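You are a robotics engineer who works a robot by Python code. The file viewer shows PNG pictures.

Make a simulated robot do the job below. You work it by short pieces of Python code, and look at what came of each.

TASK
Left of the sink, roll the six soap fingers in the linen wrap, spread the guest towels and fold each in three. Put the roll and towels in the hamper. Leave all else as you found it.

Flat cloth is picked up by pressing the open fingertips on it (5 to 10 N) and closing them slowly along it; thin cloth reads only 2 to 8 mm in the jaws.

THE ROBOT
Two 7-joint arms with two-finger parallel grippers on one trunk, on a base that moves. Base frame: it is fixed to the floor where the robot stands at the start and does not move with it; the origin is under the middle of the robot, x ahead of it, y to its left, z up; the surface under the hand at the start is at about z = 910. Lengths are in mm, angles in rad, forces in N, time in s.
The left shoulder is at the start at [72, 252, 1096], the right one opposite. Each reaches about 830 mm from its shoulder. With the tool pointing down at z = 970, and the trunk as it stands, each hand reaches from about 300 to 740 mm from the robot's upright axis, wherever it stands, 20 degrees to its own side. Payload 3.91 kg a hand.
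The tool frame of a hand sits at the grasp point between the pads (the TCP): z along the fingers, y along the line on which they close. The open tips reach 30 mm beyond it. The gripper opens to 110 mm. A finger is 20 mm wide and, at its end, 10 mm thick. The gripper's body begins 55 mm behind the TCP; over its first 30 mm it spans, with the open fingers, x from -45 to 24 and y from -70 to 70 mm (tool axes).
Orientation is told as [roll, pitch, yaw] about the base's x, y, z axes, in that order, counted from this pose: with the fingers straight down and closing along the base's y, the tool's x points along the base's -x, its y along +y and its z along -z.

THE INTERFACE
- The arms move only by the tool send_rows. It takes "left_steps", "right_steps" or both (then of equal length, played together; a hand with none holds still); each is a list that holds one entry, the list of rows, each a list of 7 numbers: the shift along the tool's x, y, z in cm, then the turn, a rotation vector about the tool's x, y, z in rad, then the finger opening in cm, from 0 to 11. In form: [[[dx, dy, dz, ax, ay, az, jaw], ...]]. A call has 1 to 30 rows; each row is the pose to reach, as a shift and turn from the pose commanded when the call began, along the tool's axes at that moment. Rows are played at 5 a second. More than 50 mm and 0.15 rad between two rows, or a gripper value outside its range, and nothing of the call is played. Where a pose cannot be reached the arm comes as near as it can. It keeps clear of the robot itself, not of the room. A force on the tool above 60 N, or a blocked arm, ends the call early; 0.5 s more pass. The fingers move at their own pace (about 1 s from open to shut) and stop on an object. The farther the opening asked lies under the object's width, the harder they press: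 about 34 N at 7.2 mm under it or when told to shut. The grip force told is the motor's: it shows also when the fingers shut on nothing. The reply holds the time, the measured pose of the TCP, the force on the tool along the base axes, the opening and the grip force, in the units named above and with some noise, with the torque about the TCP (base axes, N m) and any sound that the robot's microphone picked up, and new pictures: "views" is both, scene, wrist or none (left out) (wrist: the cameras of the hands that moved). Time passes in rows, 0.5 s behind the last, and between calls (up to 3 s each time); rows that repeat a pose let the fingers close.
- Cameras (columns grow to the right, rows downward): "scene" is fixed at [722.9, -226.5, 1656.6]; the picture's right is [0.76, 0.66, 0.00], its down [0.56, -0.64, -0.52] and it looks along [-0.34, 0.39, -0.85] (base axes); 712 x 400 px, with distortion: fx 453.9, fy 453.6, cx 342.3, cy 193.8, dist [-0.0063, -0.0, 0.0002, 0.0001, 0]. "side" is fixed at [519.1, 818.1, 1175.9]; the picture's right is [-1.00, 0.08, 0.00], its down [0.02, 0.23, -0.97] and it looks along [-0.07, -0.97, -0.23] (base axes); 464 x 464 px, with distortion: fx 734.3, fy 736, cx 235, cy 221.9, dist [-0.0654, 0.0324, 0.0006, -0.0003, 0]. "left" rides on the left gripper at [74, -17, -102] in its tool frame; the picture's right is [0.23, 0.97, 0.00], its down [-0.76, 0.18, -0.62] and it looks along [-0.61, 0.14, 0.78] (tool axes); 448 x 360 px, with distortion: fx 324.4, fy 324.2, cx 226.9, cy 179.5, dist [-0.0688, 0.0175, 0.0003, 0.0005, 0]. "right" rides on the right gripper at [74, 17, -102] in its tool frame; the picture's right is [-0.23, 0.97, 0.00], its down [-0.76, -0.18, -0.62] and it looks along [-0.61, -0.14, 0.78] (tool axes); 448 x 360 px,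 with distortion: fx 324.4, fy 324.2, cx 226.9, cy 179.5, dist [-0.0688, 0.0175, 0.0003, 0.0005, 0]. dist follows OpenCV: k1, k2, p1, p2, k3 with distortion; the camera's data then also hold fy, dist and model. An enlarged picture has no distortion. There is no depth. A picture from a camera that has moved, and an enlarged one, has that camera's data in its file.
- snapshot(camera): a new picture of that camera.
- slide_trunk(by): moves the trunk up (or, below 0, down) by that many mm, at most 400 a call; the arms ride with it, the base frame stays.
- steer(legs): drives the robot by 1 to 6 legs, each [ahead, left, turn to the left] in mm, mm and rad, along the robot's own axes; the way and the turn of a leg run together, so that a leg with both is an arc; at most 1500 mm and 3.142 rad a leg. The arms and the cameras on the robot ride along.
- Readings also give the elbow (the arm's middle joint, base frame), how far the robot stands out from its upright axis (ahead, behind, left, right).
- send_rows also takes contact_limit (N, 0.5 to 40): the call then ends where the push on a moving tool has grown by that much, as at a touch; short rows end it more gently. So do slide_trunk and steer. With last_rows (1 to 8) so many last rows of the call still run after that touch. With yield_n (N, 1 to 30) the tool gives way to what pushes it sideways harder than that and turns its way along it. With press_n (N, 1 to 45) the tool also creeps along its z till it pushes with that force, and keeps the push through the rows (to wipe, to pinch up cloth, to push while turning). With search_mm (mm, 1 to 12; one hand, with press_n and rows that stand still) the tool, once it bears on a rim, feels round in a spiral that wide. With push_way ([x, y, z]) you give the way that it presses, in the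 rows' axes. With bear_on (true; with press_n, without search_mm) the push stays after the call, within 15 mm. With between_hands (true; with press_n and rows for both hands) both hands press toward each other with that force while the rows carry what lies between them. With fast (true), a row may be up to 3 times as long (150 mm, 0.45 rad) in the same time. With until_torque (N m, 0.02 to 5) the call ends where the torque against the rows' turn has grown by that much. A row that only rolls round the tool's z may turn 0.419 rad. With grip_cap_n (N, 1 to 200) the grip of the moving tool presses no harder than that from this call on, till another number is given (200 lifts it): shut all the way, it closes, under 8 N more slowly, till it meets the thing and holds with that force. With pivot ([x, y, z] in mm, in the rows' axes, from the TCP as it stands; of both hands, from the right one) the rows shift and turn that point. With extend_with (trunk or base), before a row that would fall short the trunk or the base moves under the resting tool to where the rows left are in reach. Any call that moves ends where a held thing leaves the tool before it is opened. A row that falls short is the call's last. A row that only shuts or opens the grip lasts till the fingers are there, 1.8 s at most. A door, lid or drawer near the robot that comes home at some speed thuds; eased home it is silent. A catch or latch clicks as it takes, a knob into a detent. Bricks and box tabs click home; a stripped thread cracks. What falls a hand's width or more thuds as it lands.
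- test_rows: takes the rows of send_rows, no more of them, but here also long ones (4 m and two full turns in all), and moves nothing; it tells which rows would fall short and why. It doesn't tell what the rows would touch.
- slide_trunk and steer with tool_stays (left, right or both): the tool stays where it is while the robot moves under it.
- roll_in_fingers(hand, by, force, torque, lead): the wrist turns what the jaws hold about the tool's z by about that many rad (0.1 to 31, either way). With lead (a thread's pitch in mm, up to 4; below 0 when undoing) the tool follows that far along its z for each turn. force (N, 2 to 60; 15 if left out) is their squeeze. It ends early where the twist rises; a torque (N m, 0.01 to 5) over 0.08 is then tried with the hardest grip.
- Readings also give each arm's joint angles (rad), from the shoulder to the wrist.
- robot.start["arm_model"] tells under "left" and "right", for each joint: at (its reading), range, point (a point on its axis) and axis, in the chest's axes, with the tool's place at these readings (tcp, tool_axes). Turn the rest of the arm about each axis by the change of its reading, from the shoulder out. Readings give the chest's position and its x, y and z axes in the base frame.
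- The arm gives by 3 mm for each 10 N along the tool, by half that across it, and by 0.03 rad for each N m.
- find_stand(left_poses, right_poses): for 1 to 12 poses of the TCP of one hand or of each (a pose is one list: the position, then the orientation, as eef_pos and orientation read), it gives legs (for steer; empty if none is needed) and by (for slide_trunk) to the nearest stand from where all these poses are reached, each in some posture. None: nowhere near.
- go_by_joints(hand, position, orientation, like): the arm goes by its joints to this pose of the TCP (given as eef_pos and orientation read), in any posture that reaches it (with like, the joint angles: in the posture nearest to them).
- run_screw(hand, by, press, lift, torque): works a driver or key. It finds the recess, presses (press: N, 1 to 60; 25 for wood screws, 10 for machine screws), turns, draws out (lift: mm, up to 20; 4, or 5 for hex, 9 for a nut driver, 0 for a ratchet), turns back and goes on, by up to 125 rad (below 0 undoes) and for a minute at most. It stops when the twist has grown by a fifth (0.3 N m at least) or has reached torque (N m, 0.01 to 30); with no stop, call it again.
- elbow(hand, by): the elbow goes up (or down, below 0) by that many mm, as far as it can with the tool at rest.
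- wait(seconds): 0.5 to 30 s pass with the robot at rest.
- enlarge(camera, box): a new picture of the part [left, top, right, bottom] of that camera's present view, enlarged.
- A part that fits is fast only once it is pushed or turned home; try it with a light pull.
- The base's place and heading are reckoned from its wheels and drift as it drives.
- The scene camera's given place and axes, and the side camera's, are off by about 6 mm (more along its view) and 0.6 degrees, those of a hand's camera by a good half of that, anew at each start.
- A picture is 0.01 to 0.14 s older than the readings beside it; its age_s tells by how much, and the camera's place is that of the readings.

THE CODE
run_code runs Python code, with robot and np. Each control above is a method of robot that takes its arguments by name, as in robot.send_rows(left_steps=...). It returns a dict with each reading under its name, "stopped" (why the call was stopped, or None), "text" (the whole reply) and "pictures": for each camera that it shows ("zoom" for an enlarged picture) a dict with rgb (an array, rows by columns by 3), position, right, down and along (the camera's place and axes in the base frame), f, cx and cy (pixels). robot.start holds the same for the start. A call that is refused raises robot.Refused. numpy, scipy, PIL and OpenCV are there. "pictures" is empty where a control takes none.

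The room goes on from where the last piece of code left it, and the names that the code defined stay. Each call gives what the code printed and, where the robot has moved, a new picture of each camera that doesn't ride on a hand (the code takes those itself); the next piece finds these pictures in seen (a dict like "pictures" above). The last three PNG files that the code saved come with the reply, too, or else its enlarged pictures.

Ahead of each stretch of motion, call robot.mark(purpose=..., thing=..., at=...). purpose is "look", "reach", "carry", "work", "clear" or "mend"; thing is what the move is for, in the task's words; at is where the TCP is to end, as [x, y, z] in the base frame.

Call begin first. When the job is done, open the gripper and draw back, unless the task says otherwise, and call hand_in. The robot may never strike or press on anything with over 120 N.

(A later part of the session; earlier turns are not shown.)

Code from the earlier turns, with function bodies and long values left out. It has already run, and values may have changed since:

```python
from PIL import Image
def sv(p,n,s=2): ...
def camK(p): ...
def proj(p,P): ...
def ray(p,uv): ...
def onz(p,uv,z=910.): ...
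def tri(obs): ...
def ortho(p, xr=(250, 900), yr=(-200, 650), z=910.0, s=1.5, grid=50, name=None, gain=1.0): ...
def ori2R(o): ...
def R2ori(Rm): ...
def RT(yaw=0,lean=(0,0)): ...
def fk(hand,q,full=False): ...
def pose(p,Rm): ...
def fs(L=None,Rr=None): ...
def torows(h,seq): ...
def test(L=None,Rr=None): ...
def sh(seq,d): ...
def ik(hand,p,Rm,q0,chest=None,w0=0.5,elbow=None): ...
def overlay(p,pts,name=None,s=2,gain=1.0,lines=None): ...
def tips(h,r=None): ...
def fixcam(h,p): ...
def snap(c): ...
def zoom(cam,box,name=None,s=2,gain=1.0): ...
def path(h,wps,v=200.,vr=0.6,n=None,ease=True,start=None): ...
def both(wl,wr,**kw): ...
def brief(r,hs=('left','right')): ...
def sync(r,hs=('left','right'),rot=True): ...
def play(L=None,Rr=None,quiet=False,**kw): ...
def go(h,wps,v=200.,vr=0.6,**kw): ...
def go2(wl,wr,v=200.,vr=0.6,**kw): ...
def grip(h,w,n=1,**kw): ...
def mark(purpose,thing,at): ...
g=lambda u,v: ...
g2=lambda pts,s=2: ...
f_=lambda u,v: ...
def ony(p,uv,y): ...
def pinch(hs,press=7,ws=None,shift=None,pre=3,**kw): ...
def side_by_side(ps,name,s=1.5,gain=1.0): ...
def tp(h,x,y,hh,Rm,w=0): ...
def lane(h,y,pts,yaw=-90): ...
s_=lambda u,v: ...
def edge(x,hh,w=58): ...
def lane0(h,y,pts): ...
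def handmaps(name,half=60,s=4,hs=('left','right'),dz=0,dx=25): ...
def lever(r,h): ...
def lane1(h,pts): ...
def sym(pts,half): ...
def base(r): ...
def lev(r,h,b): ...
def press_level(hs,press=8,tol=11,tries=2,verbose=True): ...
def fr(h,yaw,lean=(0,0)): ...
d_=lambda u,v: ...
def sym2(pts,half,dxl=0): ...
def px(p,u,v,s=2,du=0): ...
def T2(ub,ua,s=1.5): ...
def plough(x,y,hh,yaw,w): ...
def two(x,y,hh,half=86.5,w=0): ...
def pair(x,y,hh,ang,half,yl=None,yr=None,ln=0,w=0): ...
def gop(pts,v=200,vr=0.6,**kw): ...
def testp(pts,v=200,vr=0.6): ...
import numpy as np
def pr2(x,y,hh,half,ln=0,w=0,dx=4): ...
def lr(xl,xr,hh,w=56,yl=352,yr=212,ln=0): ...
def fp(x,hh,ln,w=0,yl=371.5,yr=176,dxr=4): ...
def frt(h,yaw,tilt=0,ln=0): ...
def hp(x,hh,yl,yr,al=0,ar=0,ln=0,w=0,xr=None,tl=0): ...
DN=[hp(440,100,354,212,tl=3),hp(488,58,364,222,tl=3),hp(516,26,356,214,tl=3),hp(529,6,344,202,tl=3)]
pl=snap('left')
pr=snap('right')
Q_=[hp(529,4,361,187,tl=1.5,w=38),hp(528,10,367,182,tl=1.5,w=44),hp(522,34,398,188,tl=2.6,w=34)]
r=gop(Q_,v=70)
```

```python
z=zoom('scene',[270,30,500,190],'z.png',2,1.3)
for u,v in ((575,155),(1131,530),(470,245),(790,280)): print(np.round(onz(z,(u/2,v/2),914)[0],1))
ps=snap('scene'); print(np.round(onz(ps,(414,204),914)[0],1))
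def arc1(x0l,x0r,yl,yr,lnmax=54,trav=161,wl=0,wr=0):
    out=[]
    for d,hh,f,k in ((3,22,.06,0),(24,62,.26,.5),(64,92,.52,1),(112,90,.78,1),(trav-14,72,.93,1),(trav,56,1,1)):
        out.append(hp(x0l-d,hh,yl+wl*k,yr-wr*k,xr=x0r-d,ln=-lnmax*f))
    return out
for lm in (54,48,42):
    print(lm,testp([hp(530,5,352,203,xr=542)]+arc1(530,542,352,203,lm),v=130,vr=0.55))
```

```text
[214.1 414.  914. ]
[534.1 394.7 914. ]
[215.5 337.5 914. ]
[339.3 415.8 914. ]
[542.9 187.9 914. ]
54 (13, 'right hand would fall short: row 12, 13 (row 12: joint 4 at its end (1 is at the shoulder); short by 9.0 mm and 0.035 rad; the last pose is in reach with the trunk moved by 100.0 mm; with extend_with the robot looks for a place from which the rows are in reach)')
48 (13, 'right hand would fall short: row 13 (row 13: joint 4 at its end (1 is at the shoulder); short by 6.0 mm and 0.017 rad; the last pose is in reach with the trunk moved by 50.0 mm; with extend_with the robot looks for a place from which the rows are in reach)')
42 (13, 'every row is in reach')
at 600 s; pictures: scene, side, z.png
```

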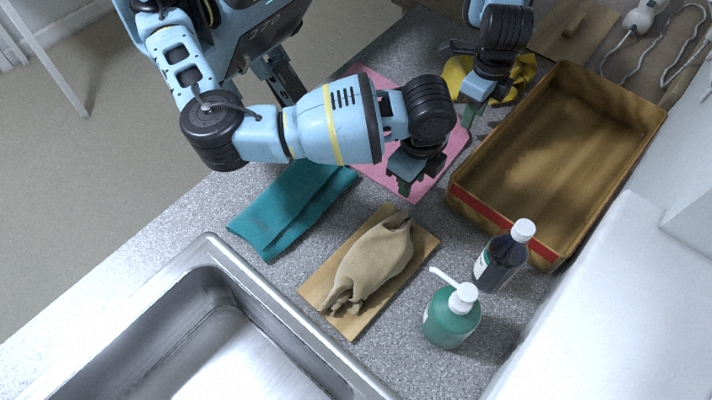

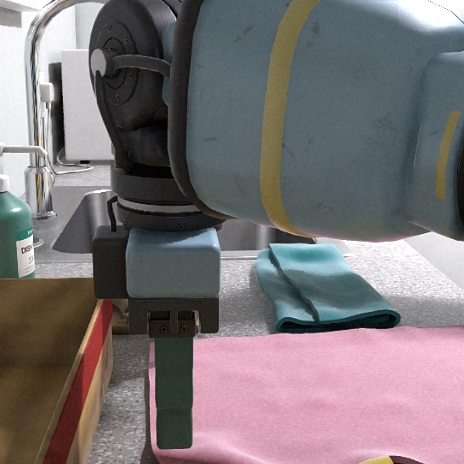

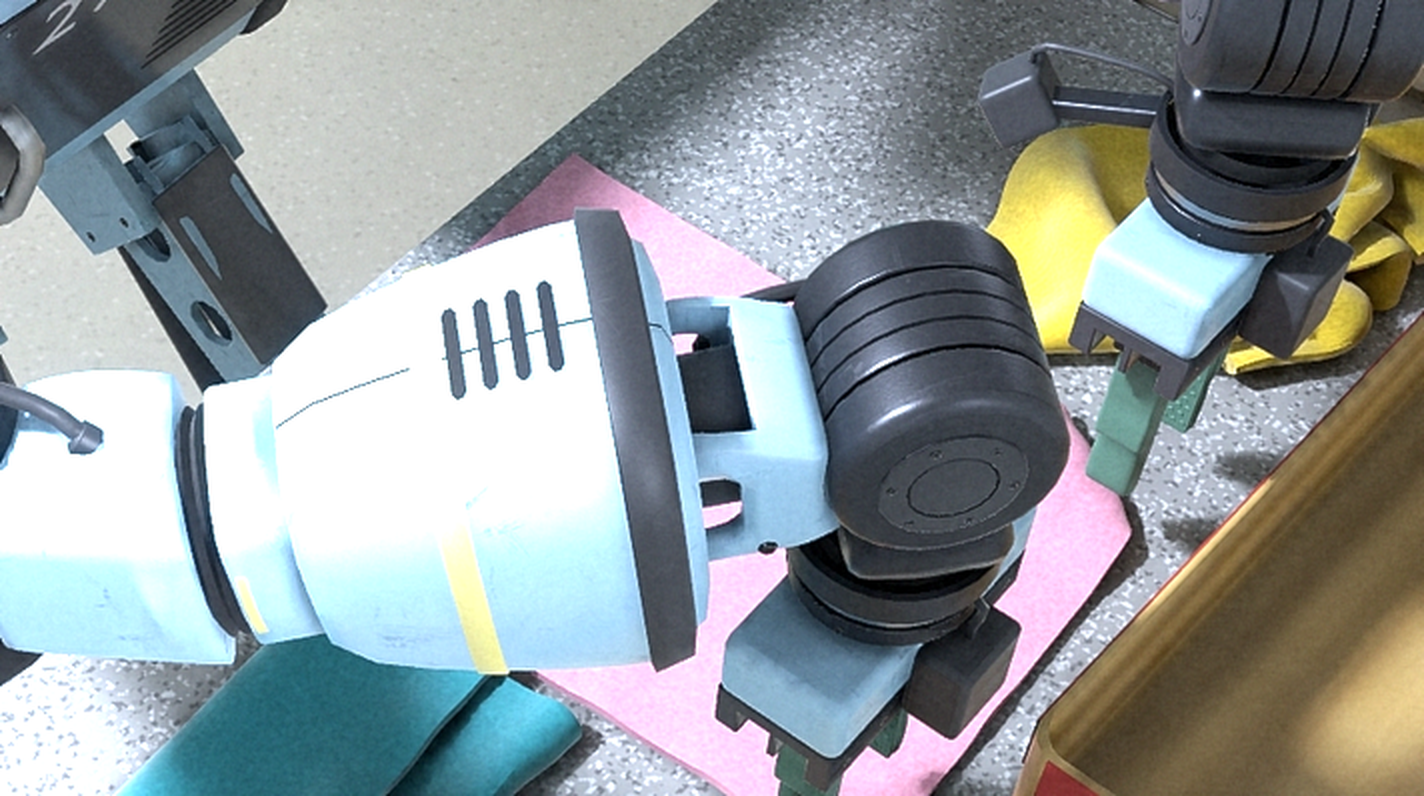

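```python
Rlp=frt('left',0,1.2); Rrp=frt('right',0,2.6)
PL=[tp('left',530,366,22,Rlp,42),tp('left',531,361,6,Rlp,42)]; PR=[tp('right',539,191,20,Rrp,34),tp('right',542,192,4.5,Rrp,34)]
mark('reach','pink guest towel',PL[-1][0])
go2(PL,PR,v=90)
r=pinch(['left','right'],press=7,cap=20,shift={'left':(0,-12,0),'right':(0,14,0)})
o=handmaps('hm.png',half=70,s=5,dx=0,dz=3)
print(tips('left').mean(0),tips('right').mean(0))
```

```text
left p [529.6, 359.6, 949.1] o [0.042, 0.0, -0.002] F [0.4, 0.1, -0.4] w 40.5 g 0.1 q [2.16, 0.01, -1.52, 0.93, 1.56, -1.68, 0.92]
right p [540.0, 192.4, 951.6] o [0.044, 0.003, 0.0] F [0.4, -0.2, 0.0] w 33.1 g 0.0 q [2.13, 0.43, -1.47, 1.21, -1.55, 1.66, -2.36]
TEXT ["left joints allow a turn about the tool's z of: [3.84, -2.094]", "right joints allow a turn about the tool's z of: [5.411, -0.524]"]
left p [529.2, 348.8, 943.4] o [0.044, -0.007, 0.002] F [-0.3, 1.5, 6.4] w 4.5 g 20.2 q [2.14, -0.03, -1.52, 0.89, 1.55, -1.67, 0.92]
right p [539.5, 206.4, 945.5] o [0.044, -0.002, 0.002] F [-0.7, -1.9, 6.7] w 4.3 g 21.7 q [2.12, 0.4, -1.47, 1.2, -1.56, 1.64, -2.34]
TEXT ["left joints allow a turn about the tool's z of: [3.84, -2.094]", "right joints allow a turn about the tool's z of: [5.236, -0.524]"]
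[529.41 350.12 913.43] [539.56 207.72 915.53]
at 604 s; pictures: scene, side, hm.png
```

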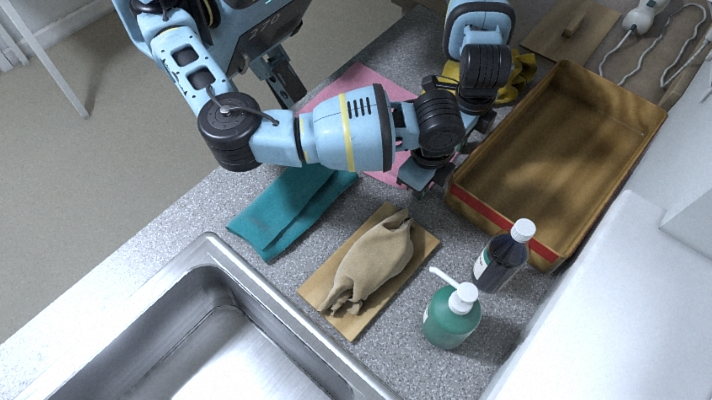

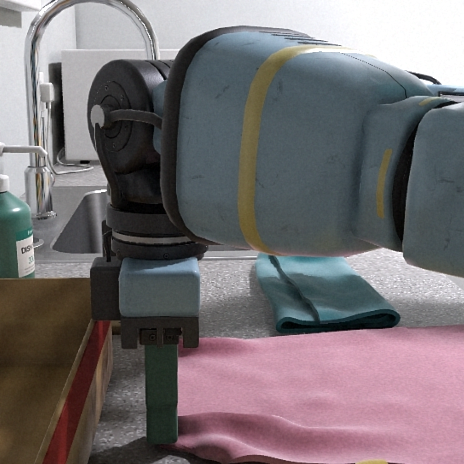

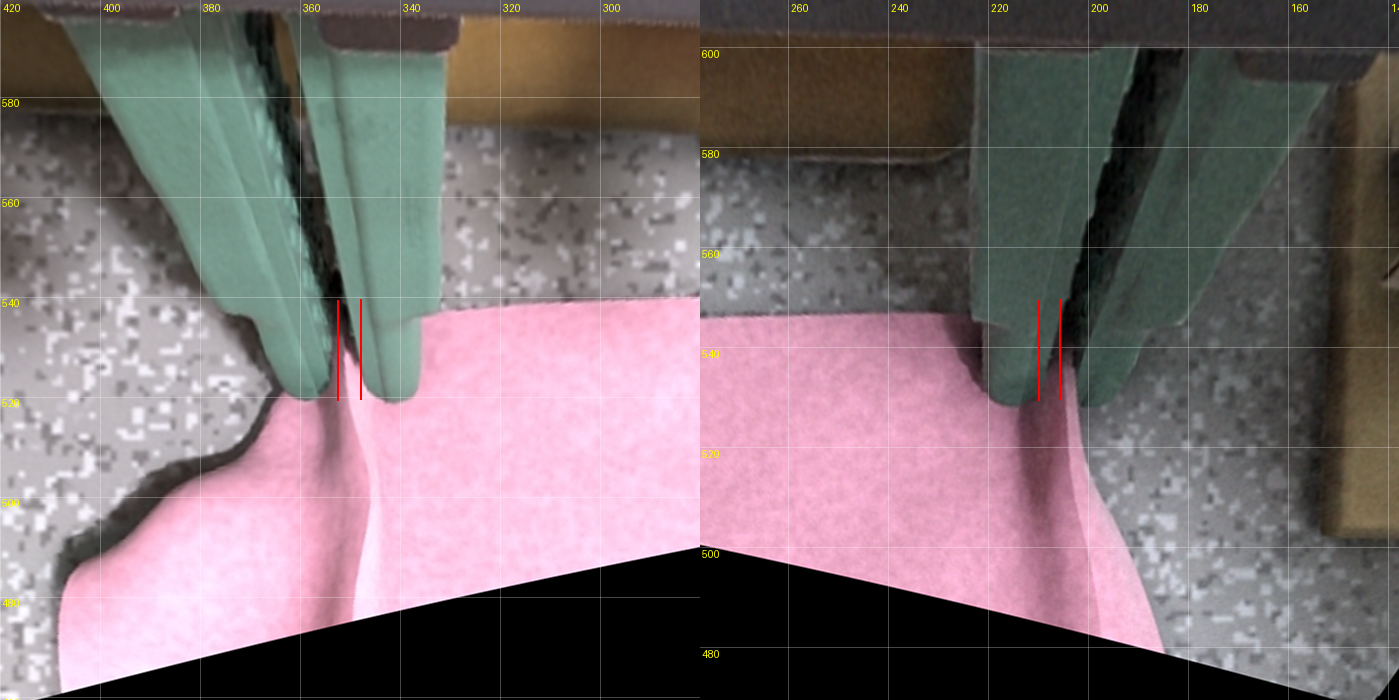

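```python
F1=arc1(529.5,539.5,350,207,43,wl=2,wr=2)
print(testp(F1,v=130,vr=0.55))
mark('work','pink guest towel',F1[-2][0][0])
gop(F1[:-1],v=130,vr=0.55)
z=zoom('scene',[290,50,500,210],'z.png',2,1.2)
pl=snap('left');pr=snap('right')
Image.fromarray(np.clip(np.hstack([pl['rgb'],pr['rgb']])*1.0,0,255).astype(np.uint8)).resize((1792,720),Image.LANCZOS).save('r.png')
zs=zoom('side',[200,220,464,464],'s.png',2,1.1)
```

```text
(11, 'every row is in reach')
left p [362.8, 350.1, 1000.3] o [0.019, -0.7, -0.011] F [0.7, -1.8, -1.2] w 4.4 g 20.6 q [2.33, 0.22, -1.6, 2.13, 1.12, -1.71, 1.88]
right p [373.0, 205.9, 1004.9] o [0.007, -0.698, -0.001] F [0.4, 1.7, -0.4] w 4.3 g 21.1 q [2.23, 0.75, -1.49, 2.4, -2.08, 1.66, -1.53]
TEXT ["left joints allow a turn about the tool's z of: [5.061, -1.222]", "right joints allow a turn about the tool's z of: [4.712, -1.571]"]
at 607 s; pictures: scene, side, z.png, r.png, s.png
```

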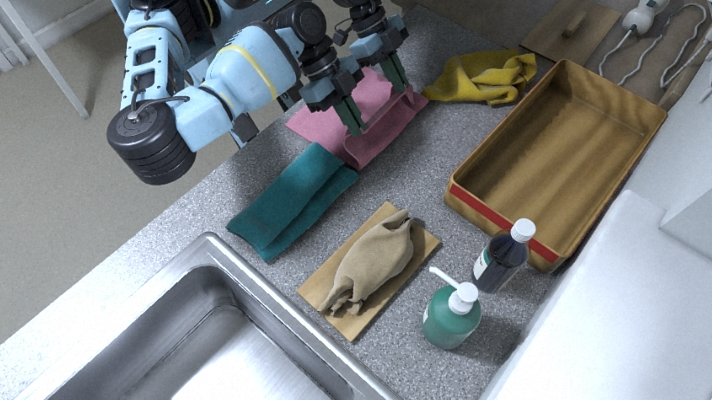

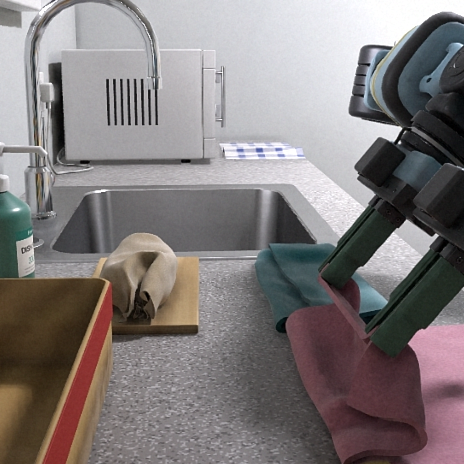

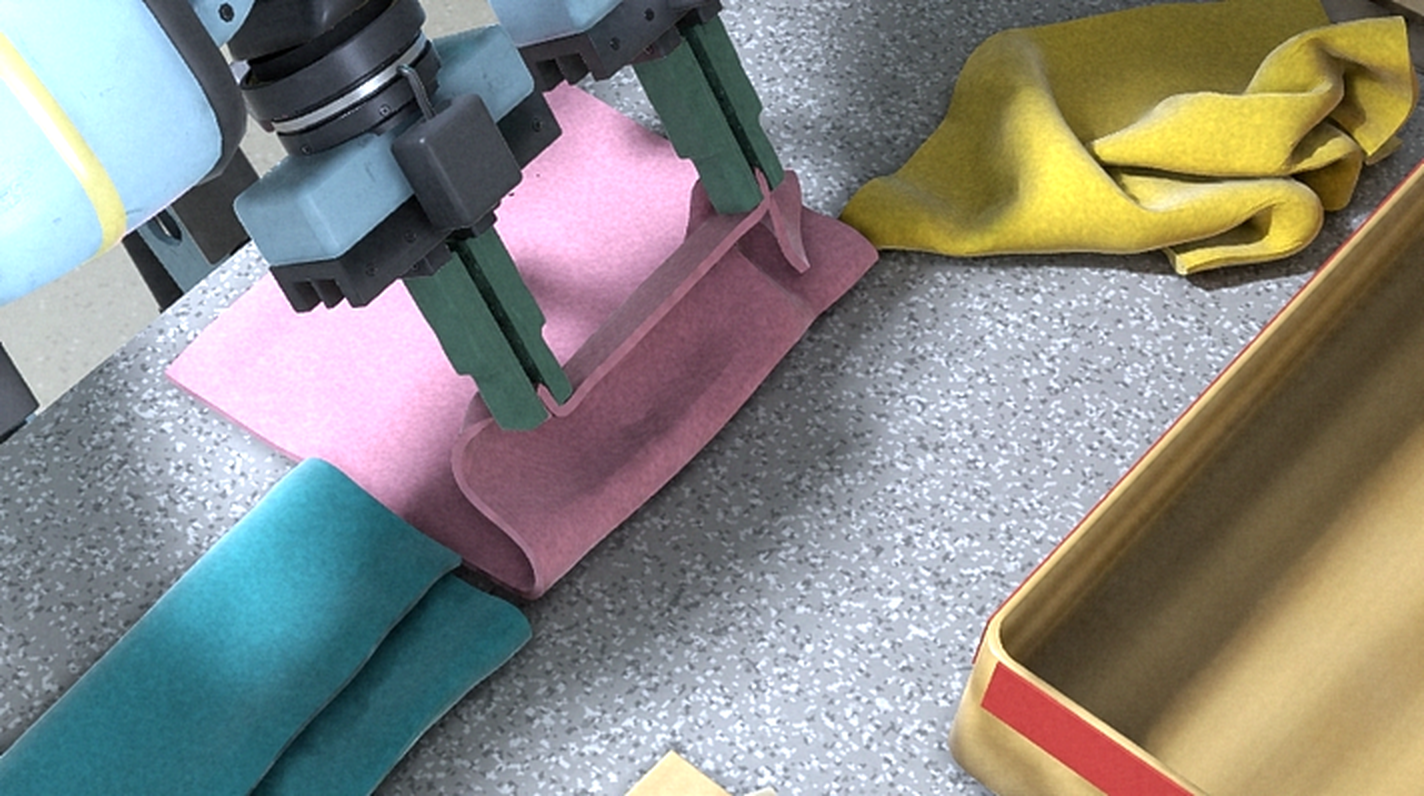

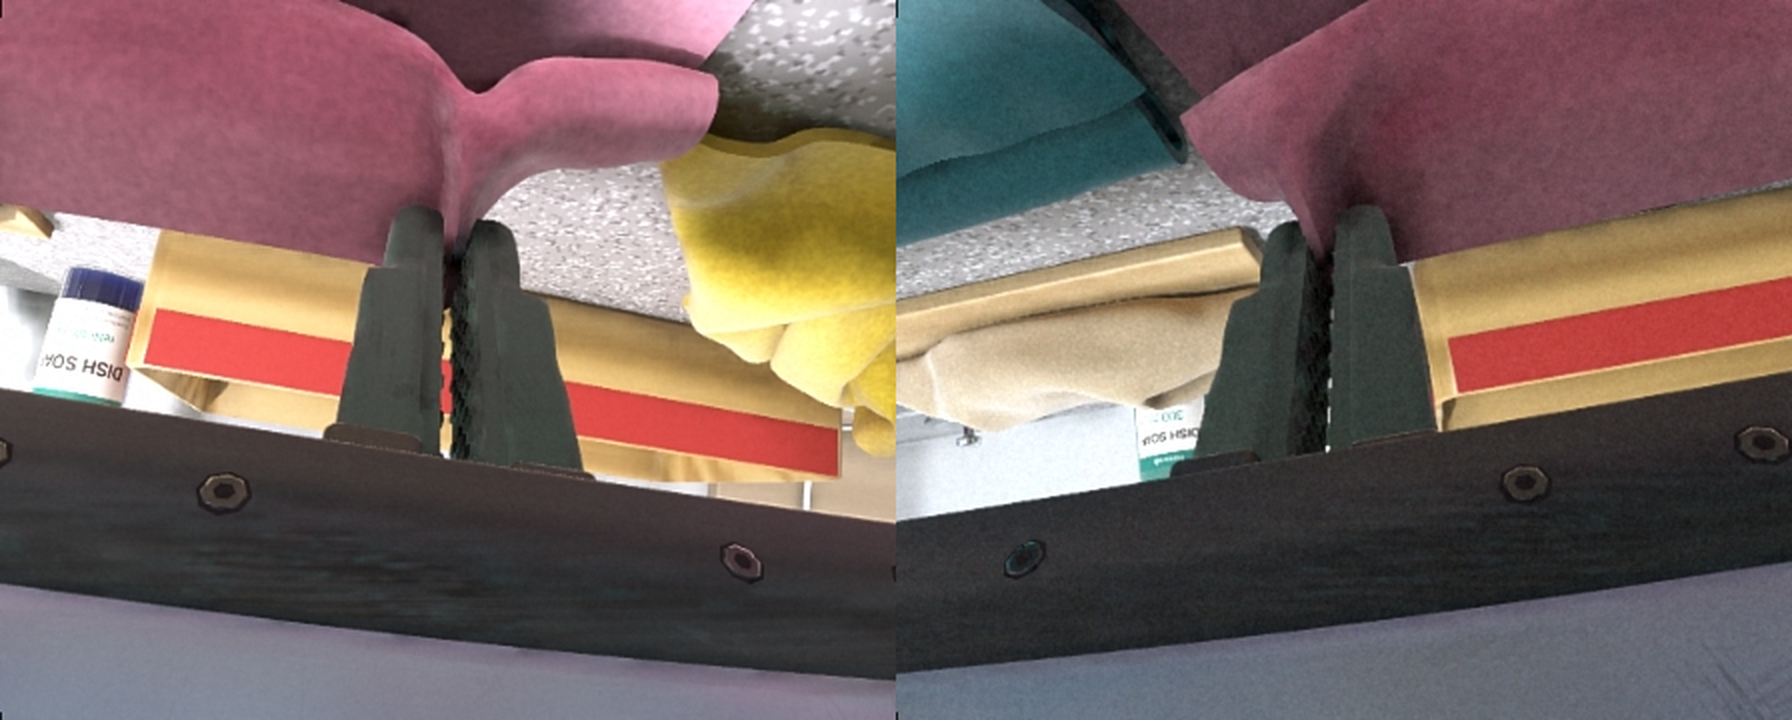

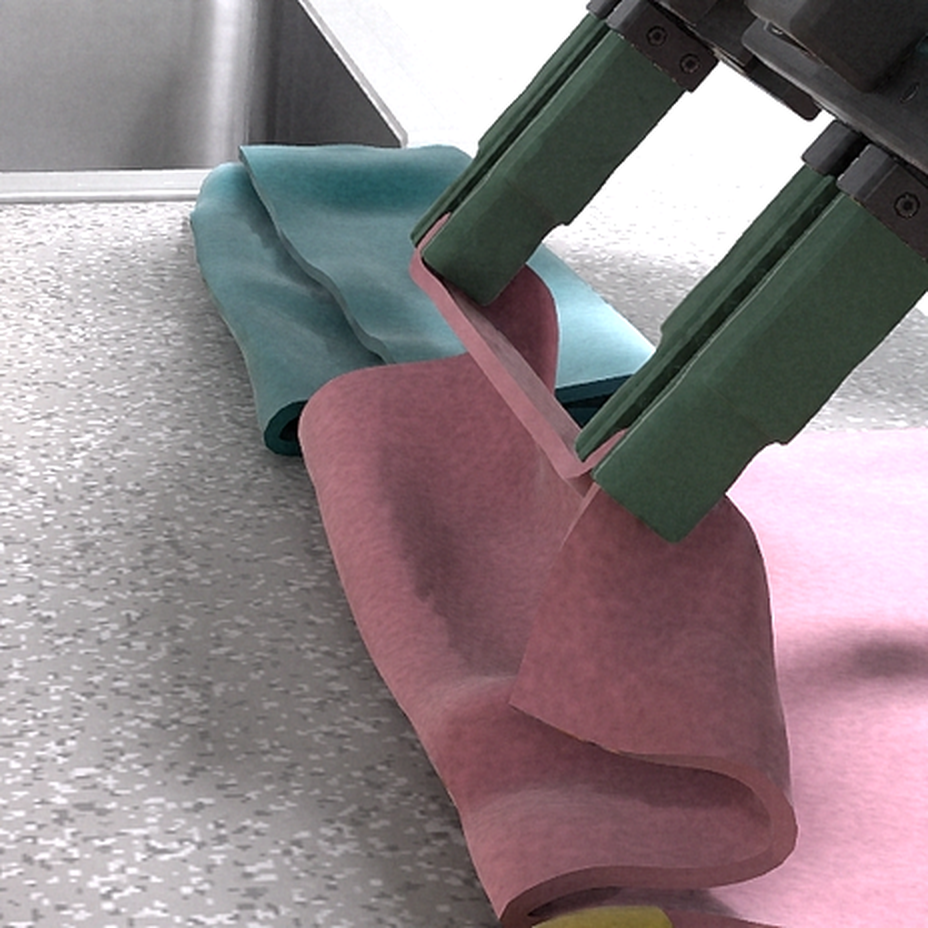

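```python
for u,v in ((540,592),(700,450),(878,255),(168,377)): print([np.round(onz(z,(u/2,v/2),zz)[0],1).tolist() for zz in (914,920)])
for u,v,y in ((300,420,178),(415,265,210),(557,330,195),(420,365,180),(500,915,420),(797,830,412),(512,705,385),(680,540,365)): print((u,v),np.round(ony(zs,(u/2,v/2),y)[0],1))
for lnl in (50,60,70):
  for hh in (66,80):
    a,b=hp(378,hh,352,205,xr=388,ln=-lnl); print(lnl,hh,'L',test(path('left',[a]),None)[:100],'| R',test(None,path('right',[b]))[:130])
```

```text
[[415.1, 183.1, 914.0], [417.6, 179.8, 920.0]]
[[419.6, 281.9, 914.0], [422.1, 277.8, 920.0]]
[[412.5, 419.6, 914.0], [415.0, 414.4, 920.0]]
[[224.6, 164.7, 914.0], [228.7, 161.5, 920.0]]
(300, 420) [422.7 178.  928.1]
(415, 265) [399.  210.  981.2]
(557, 330) [358.  195.  957.7]
(420, 365) [390.9 180.  943.5]
(500, 915) [422.1 420.  928. ]
(797, 830) [366.4 412.  937.6]
(512, 705) [412.8 385.  950.2]
(680, 540) [375.9 365.  973.5]
50 66 L every row is in reach | R every row is in reach
50 80 L every row is in reach | R every row is in reach
60 66 L every row is in reach | R right hand would fall short: row 3, 4 (row 3: joint 4 at its end (1 is at the shoulder); short by 7.0 mm and 0.105 rad; the last p
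60 80 L every row is in reach | R right hand would fall short: row 3, 4 (row 3: joint 4 at its end (1 is at the shoulder); short by 4.0 mm and 0.105 rad; the last p
70 66 L every row is in reach | R right hand would fall short: row 3, 4, 5, 6 (row 3: joint 4 at its end (1 is at the shoulder); short by 4.0 mm and 0.07 rad; the l
70 80 L every row is in reach | R right hand would fall short: row 3, 4, 5, 6 (row 3: joint 4 at its end (1 is at the shoulder); short by 3.0 mm and 0.07 rad; the l
at 607 s; pictures: scene, side
```

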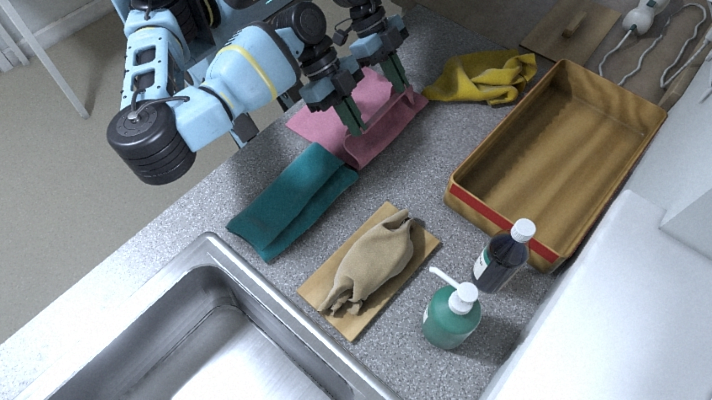

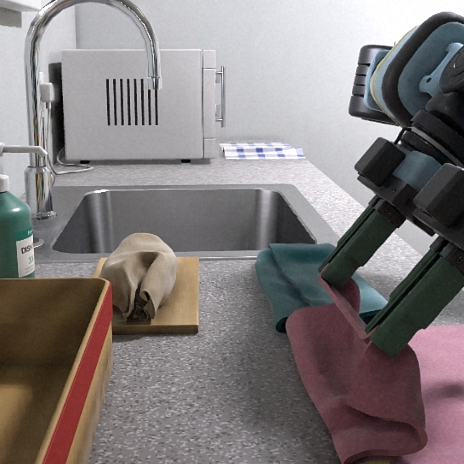

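```python
for lnr in (56,54,52,50):
    b=tp('right',392,206,68,frt('right',0,0,-lnr),0)
    t=test(None,path('right',[b]))
    if t.startswith('every'): break
print(lnr)
a=tp('left',383,350,68,frt('left',0,0,-68),0)
mark('work','pink guest towel',a[0])
go2([a],[b],v=60,vr=0.5)
z=zoom('scene',[290,50,500,210],'z.png',2,1.2)
zs=zoom('side',[200,220,464,464],'s.png',2,1.1)
```

```text
54
left p [355.4, 348.9, 984.5] o [0.058, -1.19, -0.056] F [0.7, 0.1, -0.9] w 4.4 g 21.0 q [2.49, 0.02, -1.97, 2.28, 0.73, -1.83, 2.3]
right p [370.4, 206.9, 997.3] o [-0.004, -0.901, 0.007] F [0.5, -0.6, -0.4] w 4.3 g 20.7 q [2.21, 0.74, -1.59, 2.51, -2.37, 1.7, -1.43]
TEXT ['right hand out of reach, approached as far as the arm can: row 6 (row 6: joint 4 at its end (1 is at the shoulder); short by 3.0 mm and 0.035 rad)', "left joints allow a turn about the tool's z of: [1.396, -0.873]", "right joints allow a turn about the tool's z of: [4.712, -2.094]"]
at 609 s; pictures: scene, side, z.png, s.png
```

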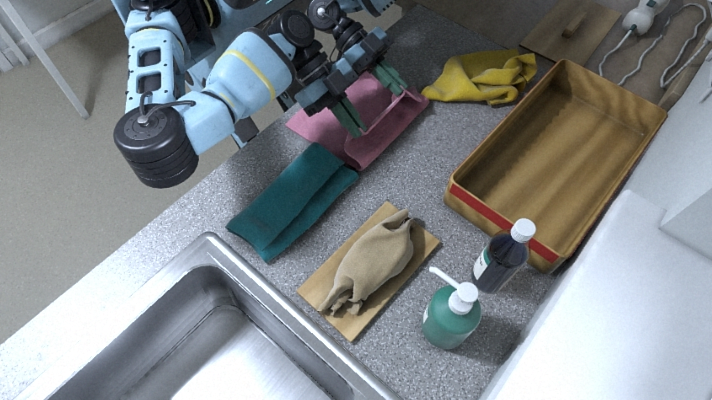

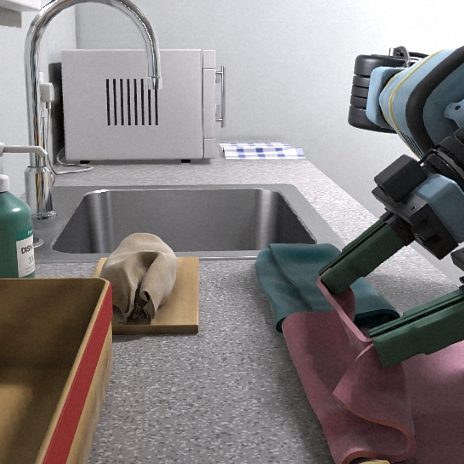

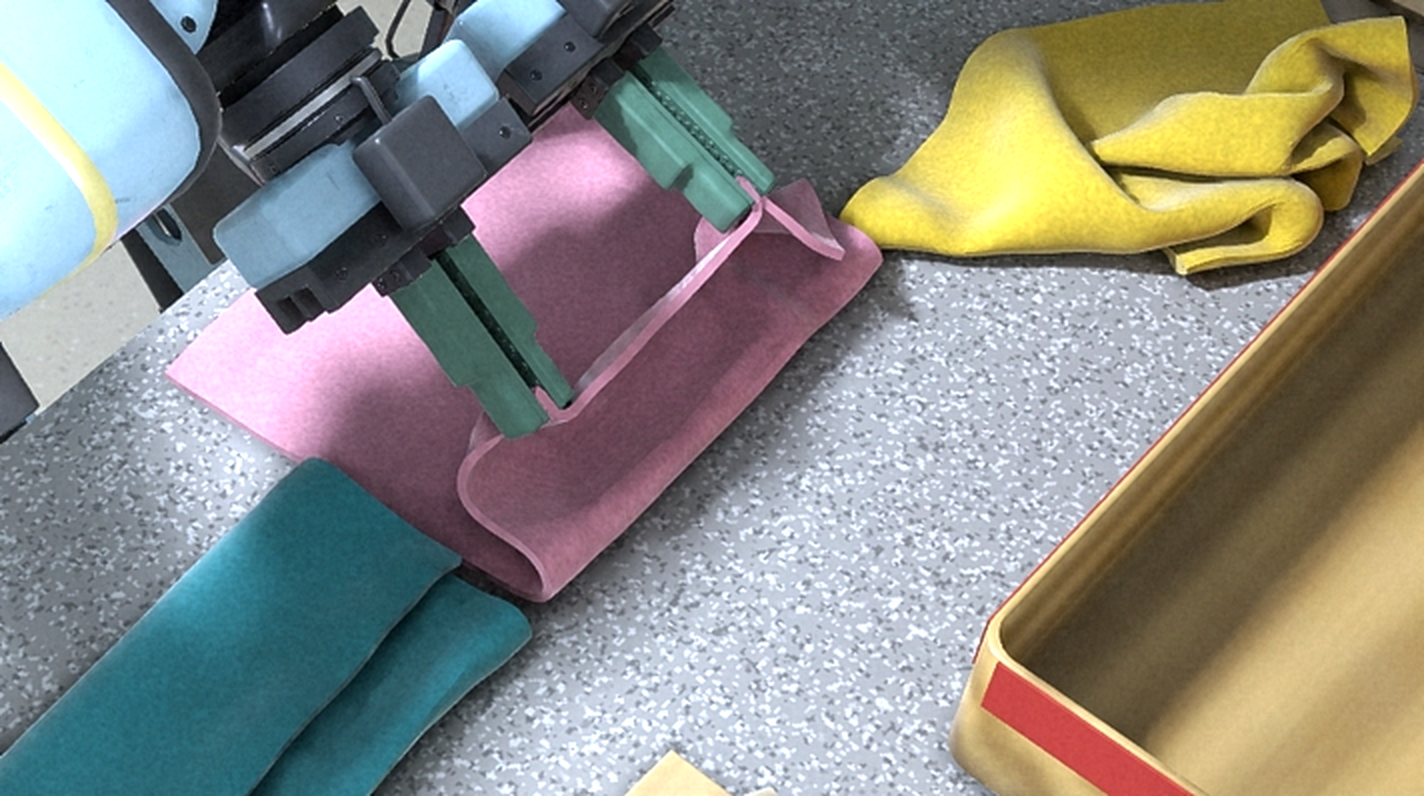

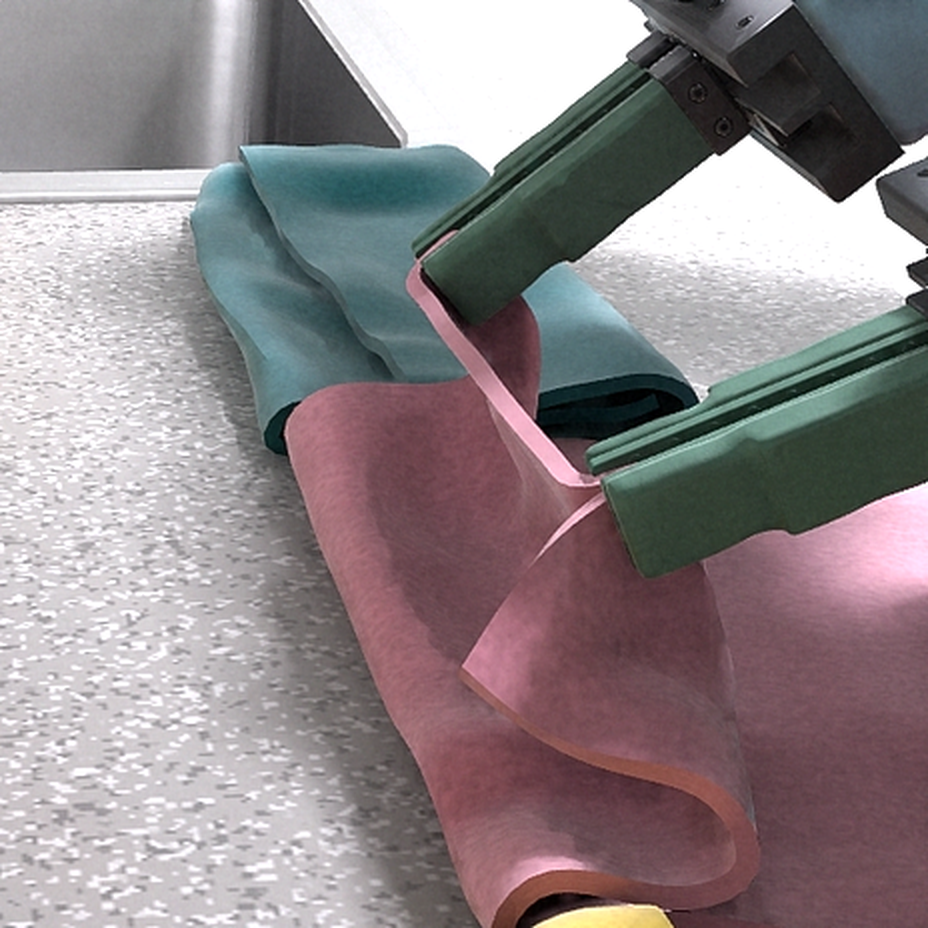

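```python
def hp2(xl,xr,hh,yl,yr,lnl,lnr,w=0): return (tp('left',xl,yl,hh,frt('left',0,0,lnl),w),tp('right',xr,yr,hh,frt('right',0,0,lnr),w))
P_=[hp2(372,381,50,350,206,-60,-52),hp2(360,369,34,350,206,-54,-52),hp2(350,359,25,350,206,-52,-52)]
print(testp(P_,v=60,vr=0.5))
mark('work','pink guest towel',P_[-1][0][0])
r=gop(P_,v=60,vr=0.5,extend_with='trunk')
z=zoom('scene',[290,50,500,210],'z.png',2,1.2)
zs=zoom('side',[250,250,464,464],'s.png',2,1.1)
for u,v in ((540,592),): print([np.round(onz(z,(u/2,v/2),zz)[0],1).tolist() for zz in (914,920)])
```

```text
(6, 'right hand would fall short: row 1, 2, 3, 4, 5, 6 (row 1: joint 4 at its end (1 is at the shoulder); short by 4.0 mm and 0.0 rad; the last pose is in reach with the trunk moved by 100.0 mm; with extend_with the robot looks for a place from which the rows are in reach)')
left p [326.4, 348.2, 948.9] o [0.033, -0.911, -0.026] F [1.8, -0.1, 2.8] w 4.4 g 20.7 q [2.1, -0.04, -2.18, 2.12, 0.7, -1.58, 2.39]
right p [338.5, 207.3, 954.7] o [-0.009, -0.914, 0.005] F [0.6, -0.1, 0.3] w 4.3 g 21.3 q [1.86, 0.65, -2.06, 2.41, -2.86, 1.6, -1.17]
TEXT ["left joints allow a turn about the tool's z of: [0.873, -2.269]", "right joints allow a turn about the tool's z of: [4.189, -2.269]", 'moved under the tool (ahead, left, up): [0.0, 0.0, 100.0]']
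[[415.1, 183.1, 914.0], [417.6, 179.8, 920.0]]
at 613 s; pictures: scene, side, z.png, s.png
```

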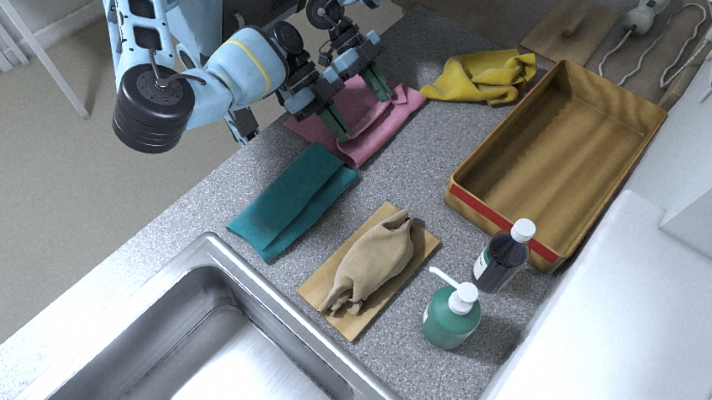

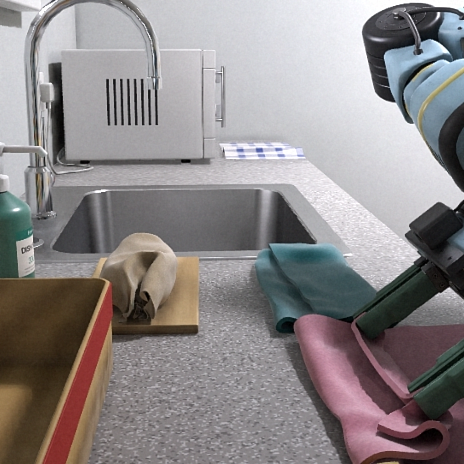

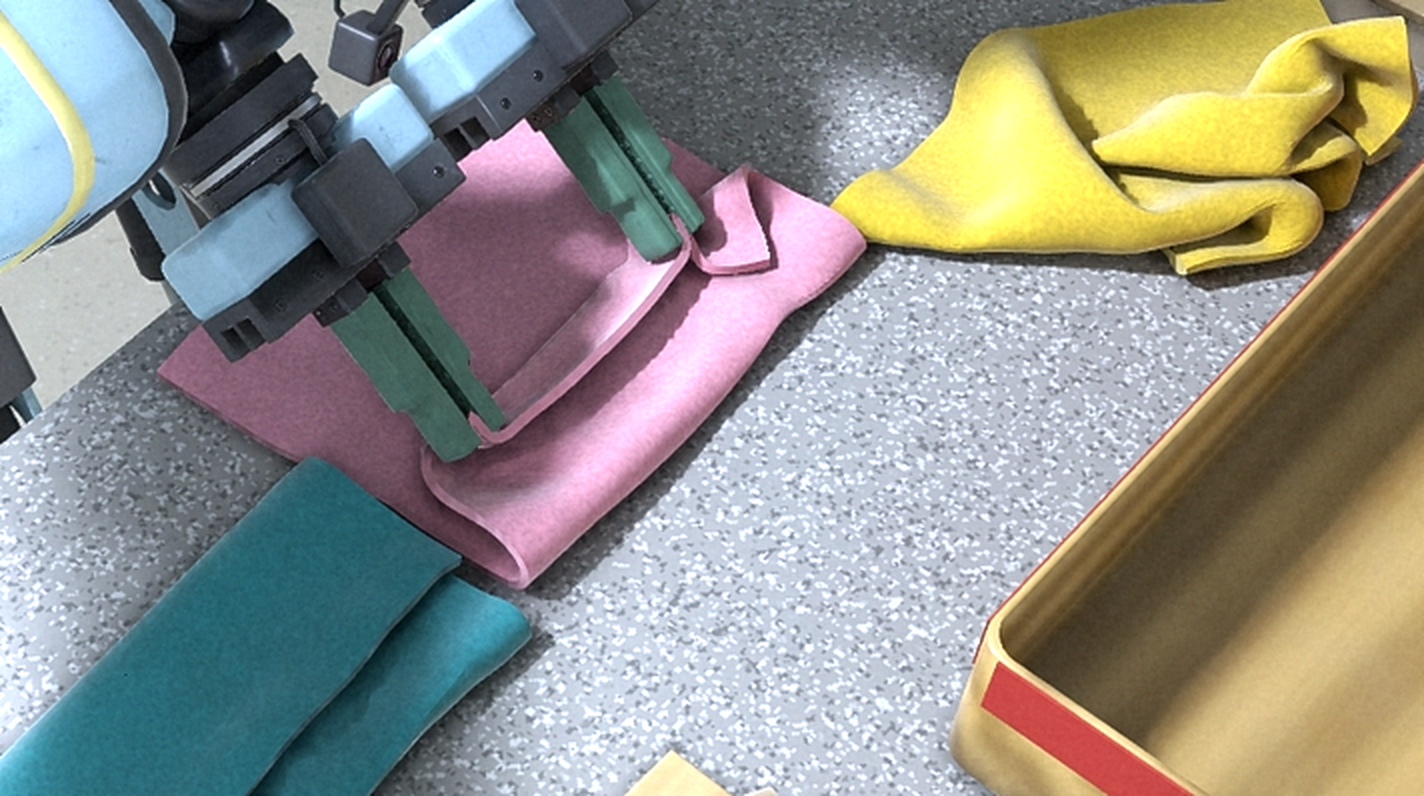

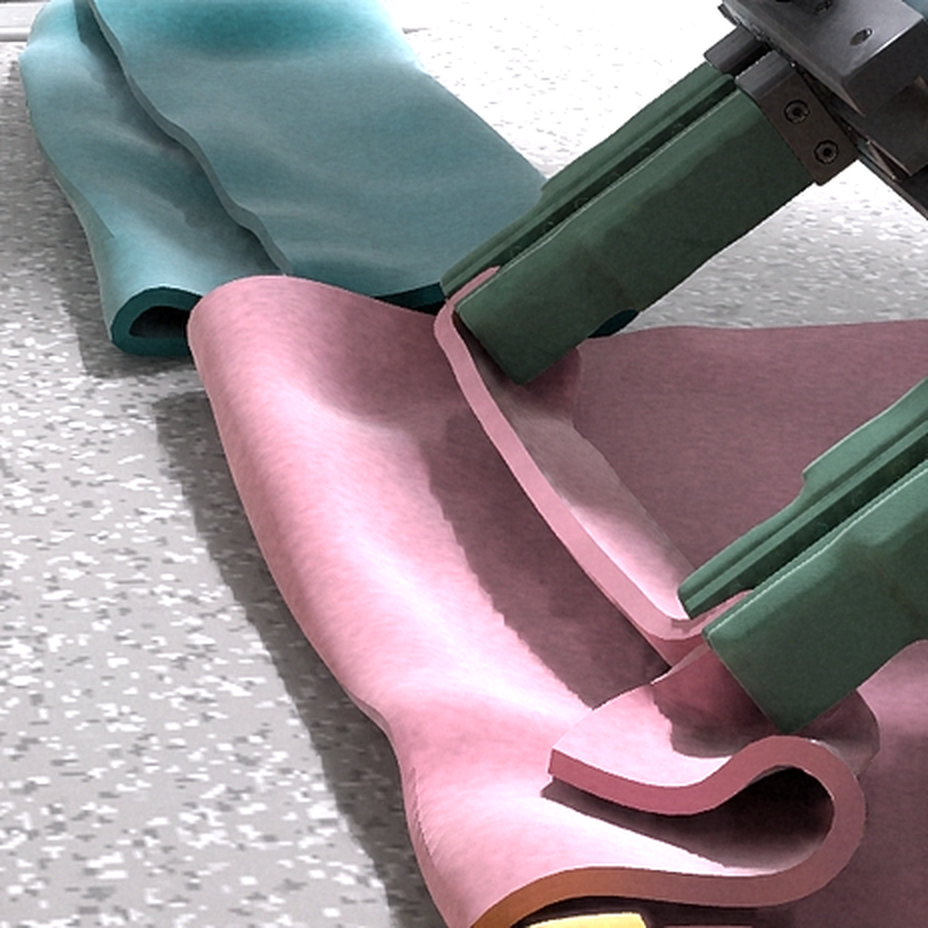

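```python
P_=[hp2(362,371,42,350,206,-52,-52),hp2(400,410,66,350,206,-50,-50),hp2(455,465,72,350,206,-44,-44),hp2(505,515,54,351,207,-38,-38),hp2(524,534,36,351,207,-34,-34),hp2(528,538,19,350,206,-24,-24)]
print(testp(P_,v=120,vr=0.5))
mark('mend','pink guest towel',P_[-1][0][0])
r=gop(P_,v=120,vr=0.5,extend_with='trunk')
z=zoom('scene',[290,50,500,210],'z.png',2,1.2)
zs=zoom('side',[100,250,364,464],'s.png',2,1.1)
pl=snap('left');pr=snap('right')
Image.fromarray(np.clip(np.hstack([pl['rgb'],pr['rgb']])*1.0,0,255).astype(np.uint8)).resize((1792,720),Image.LANCZOS).save('r.png')
```

```text
(12, 'every row is in reach')
left p [516.1, 348.5, 952.1] o [0.018, -0.421, -0.007] F [0.4, 0.1, -0.8] w 4.4 g 20.4 q [2.03, 0.06, -2.01, 1.28, 1.38, -1.07, 1.33]
right p [528.8, 206.7, 958.6] o [-0.01, -0.422, 0.002] F [0.5, -0.1, -0.2] w 4.3 g 21.6 q [1.96, 0.48, -1.87, 1.51, -1.9, 1.11, -1.98]
TEXT ["left joints allow a turn about the tool's z of: [4.363, -1.745]", "right joints allow a turn about the tool's z of: [5.585, -1.047]"]
at 615 s; pictures: scene, side, z.png, s.png, r.png
```

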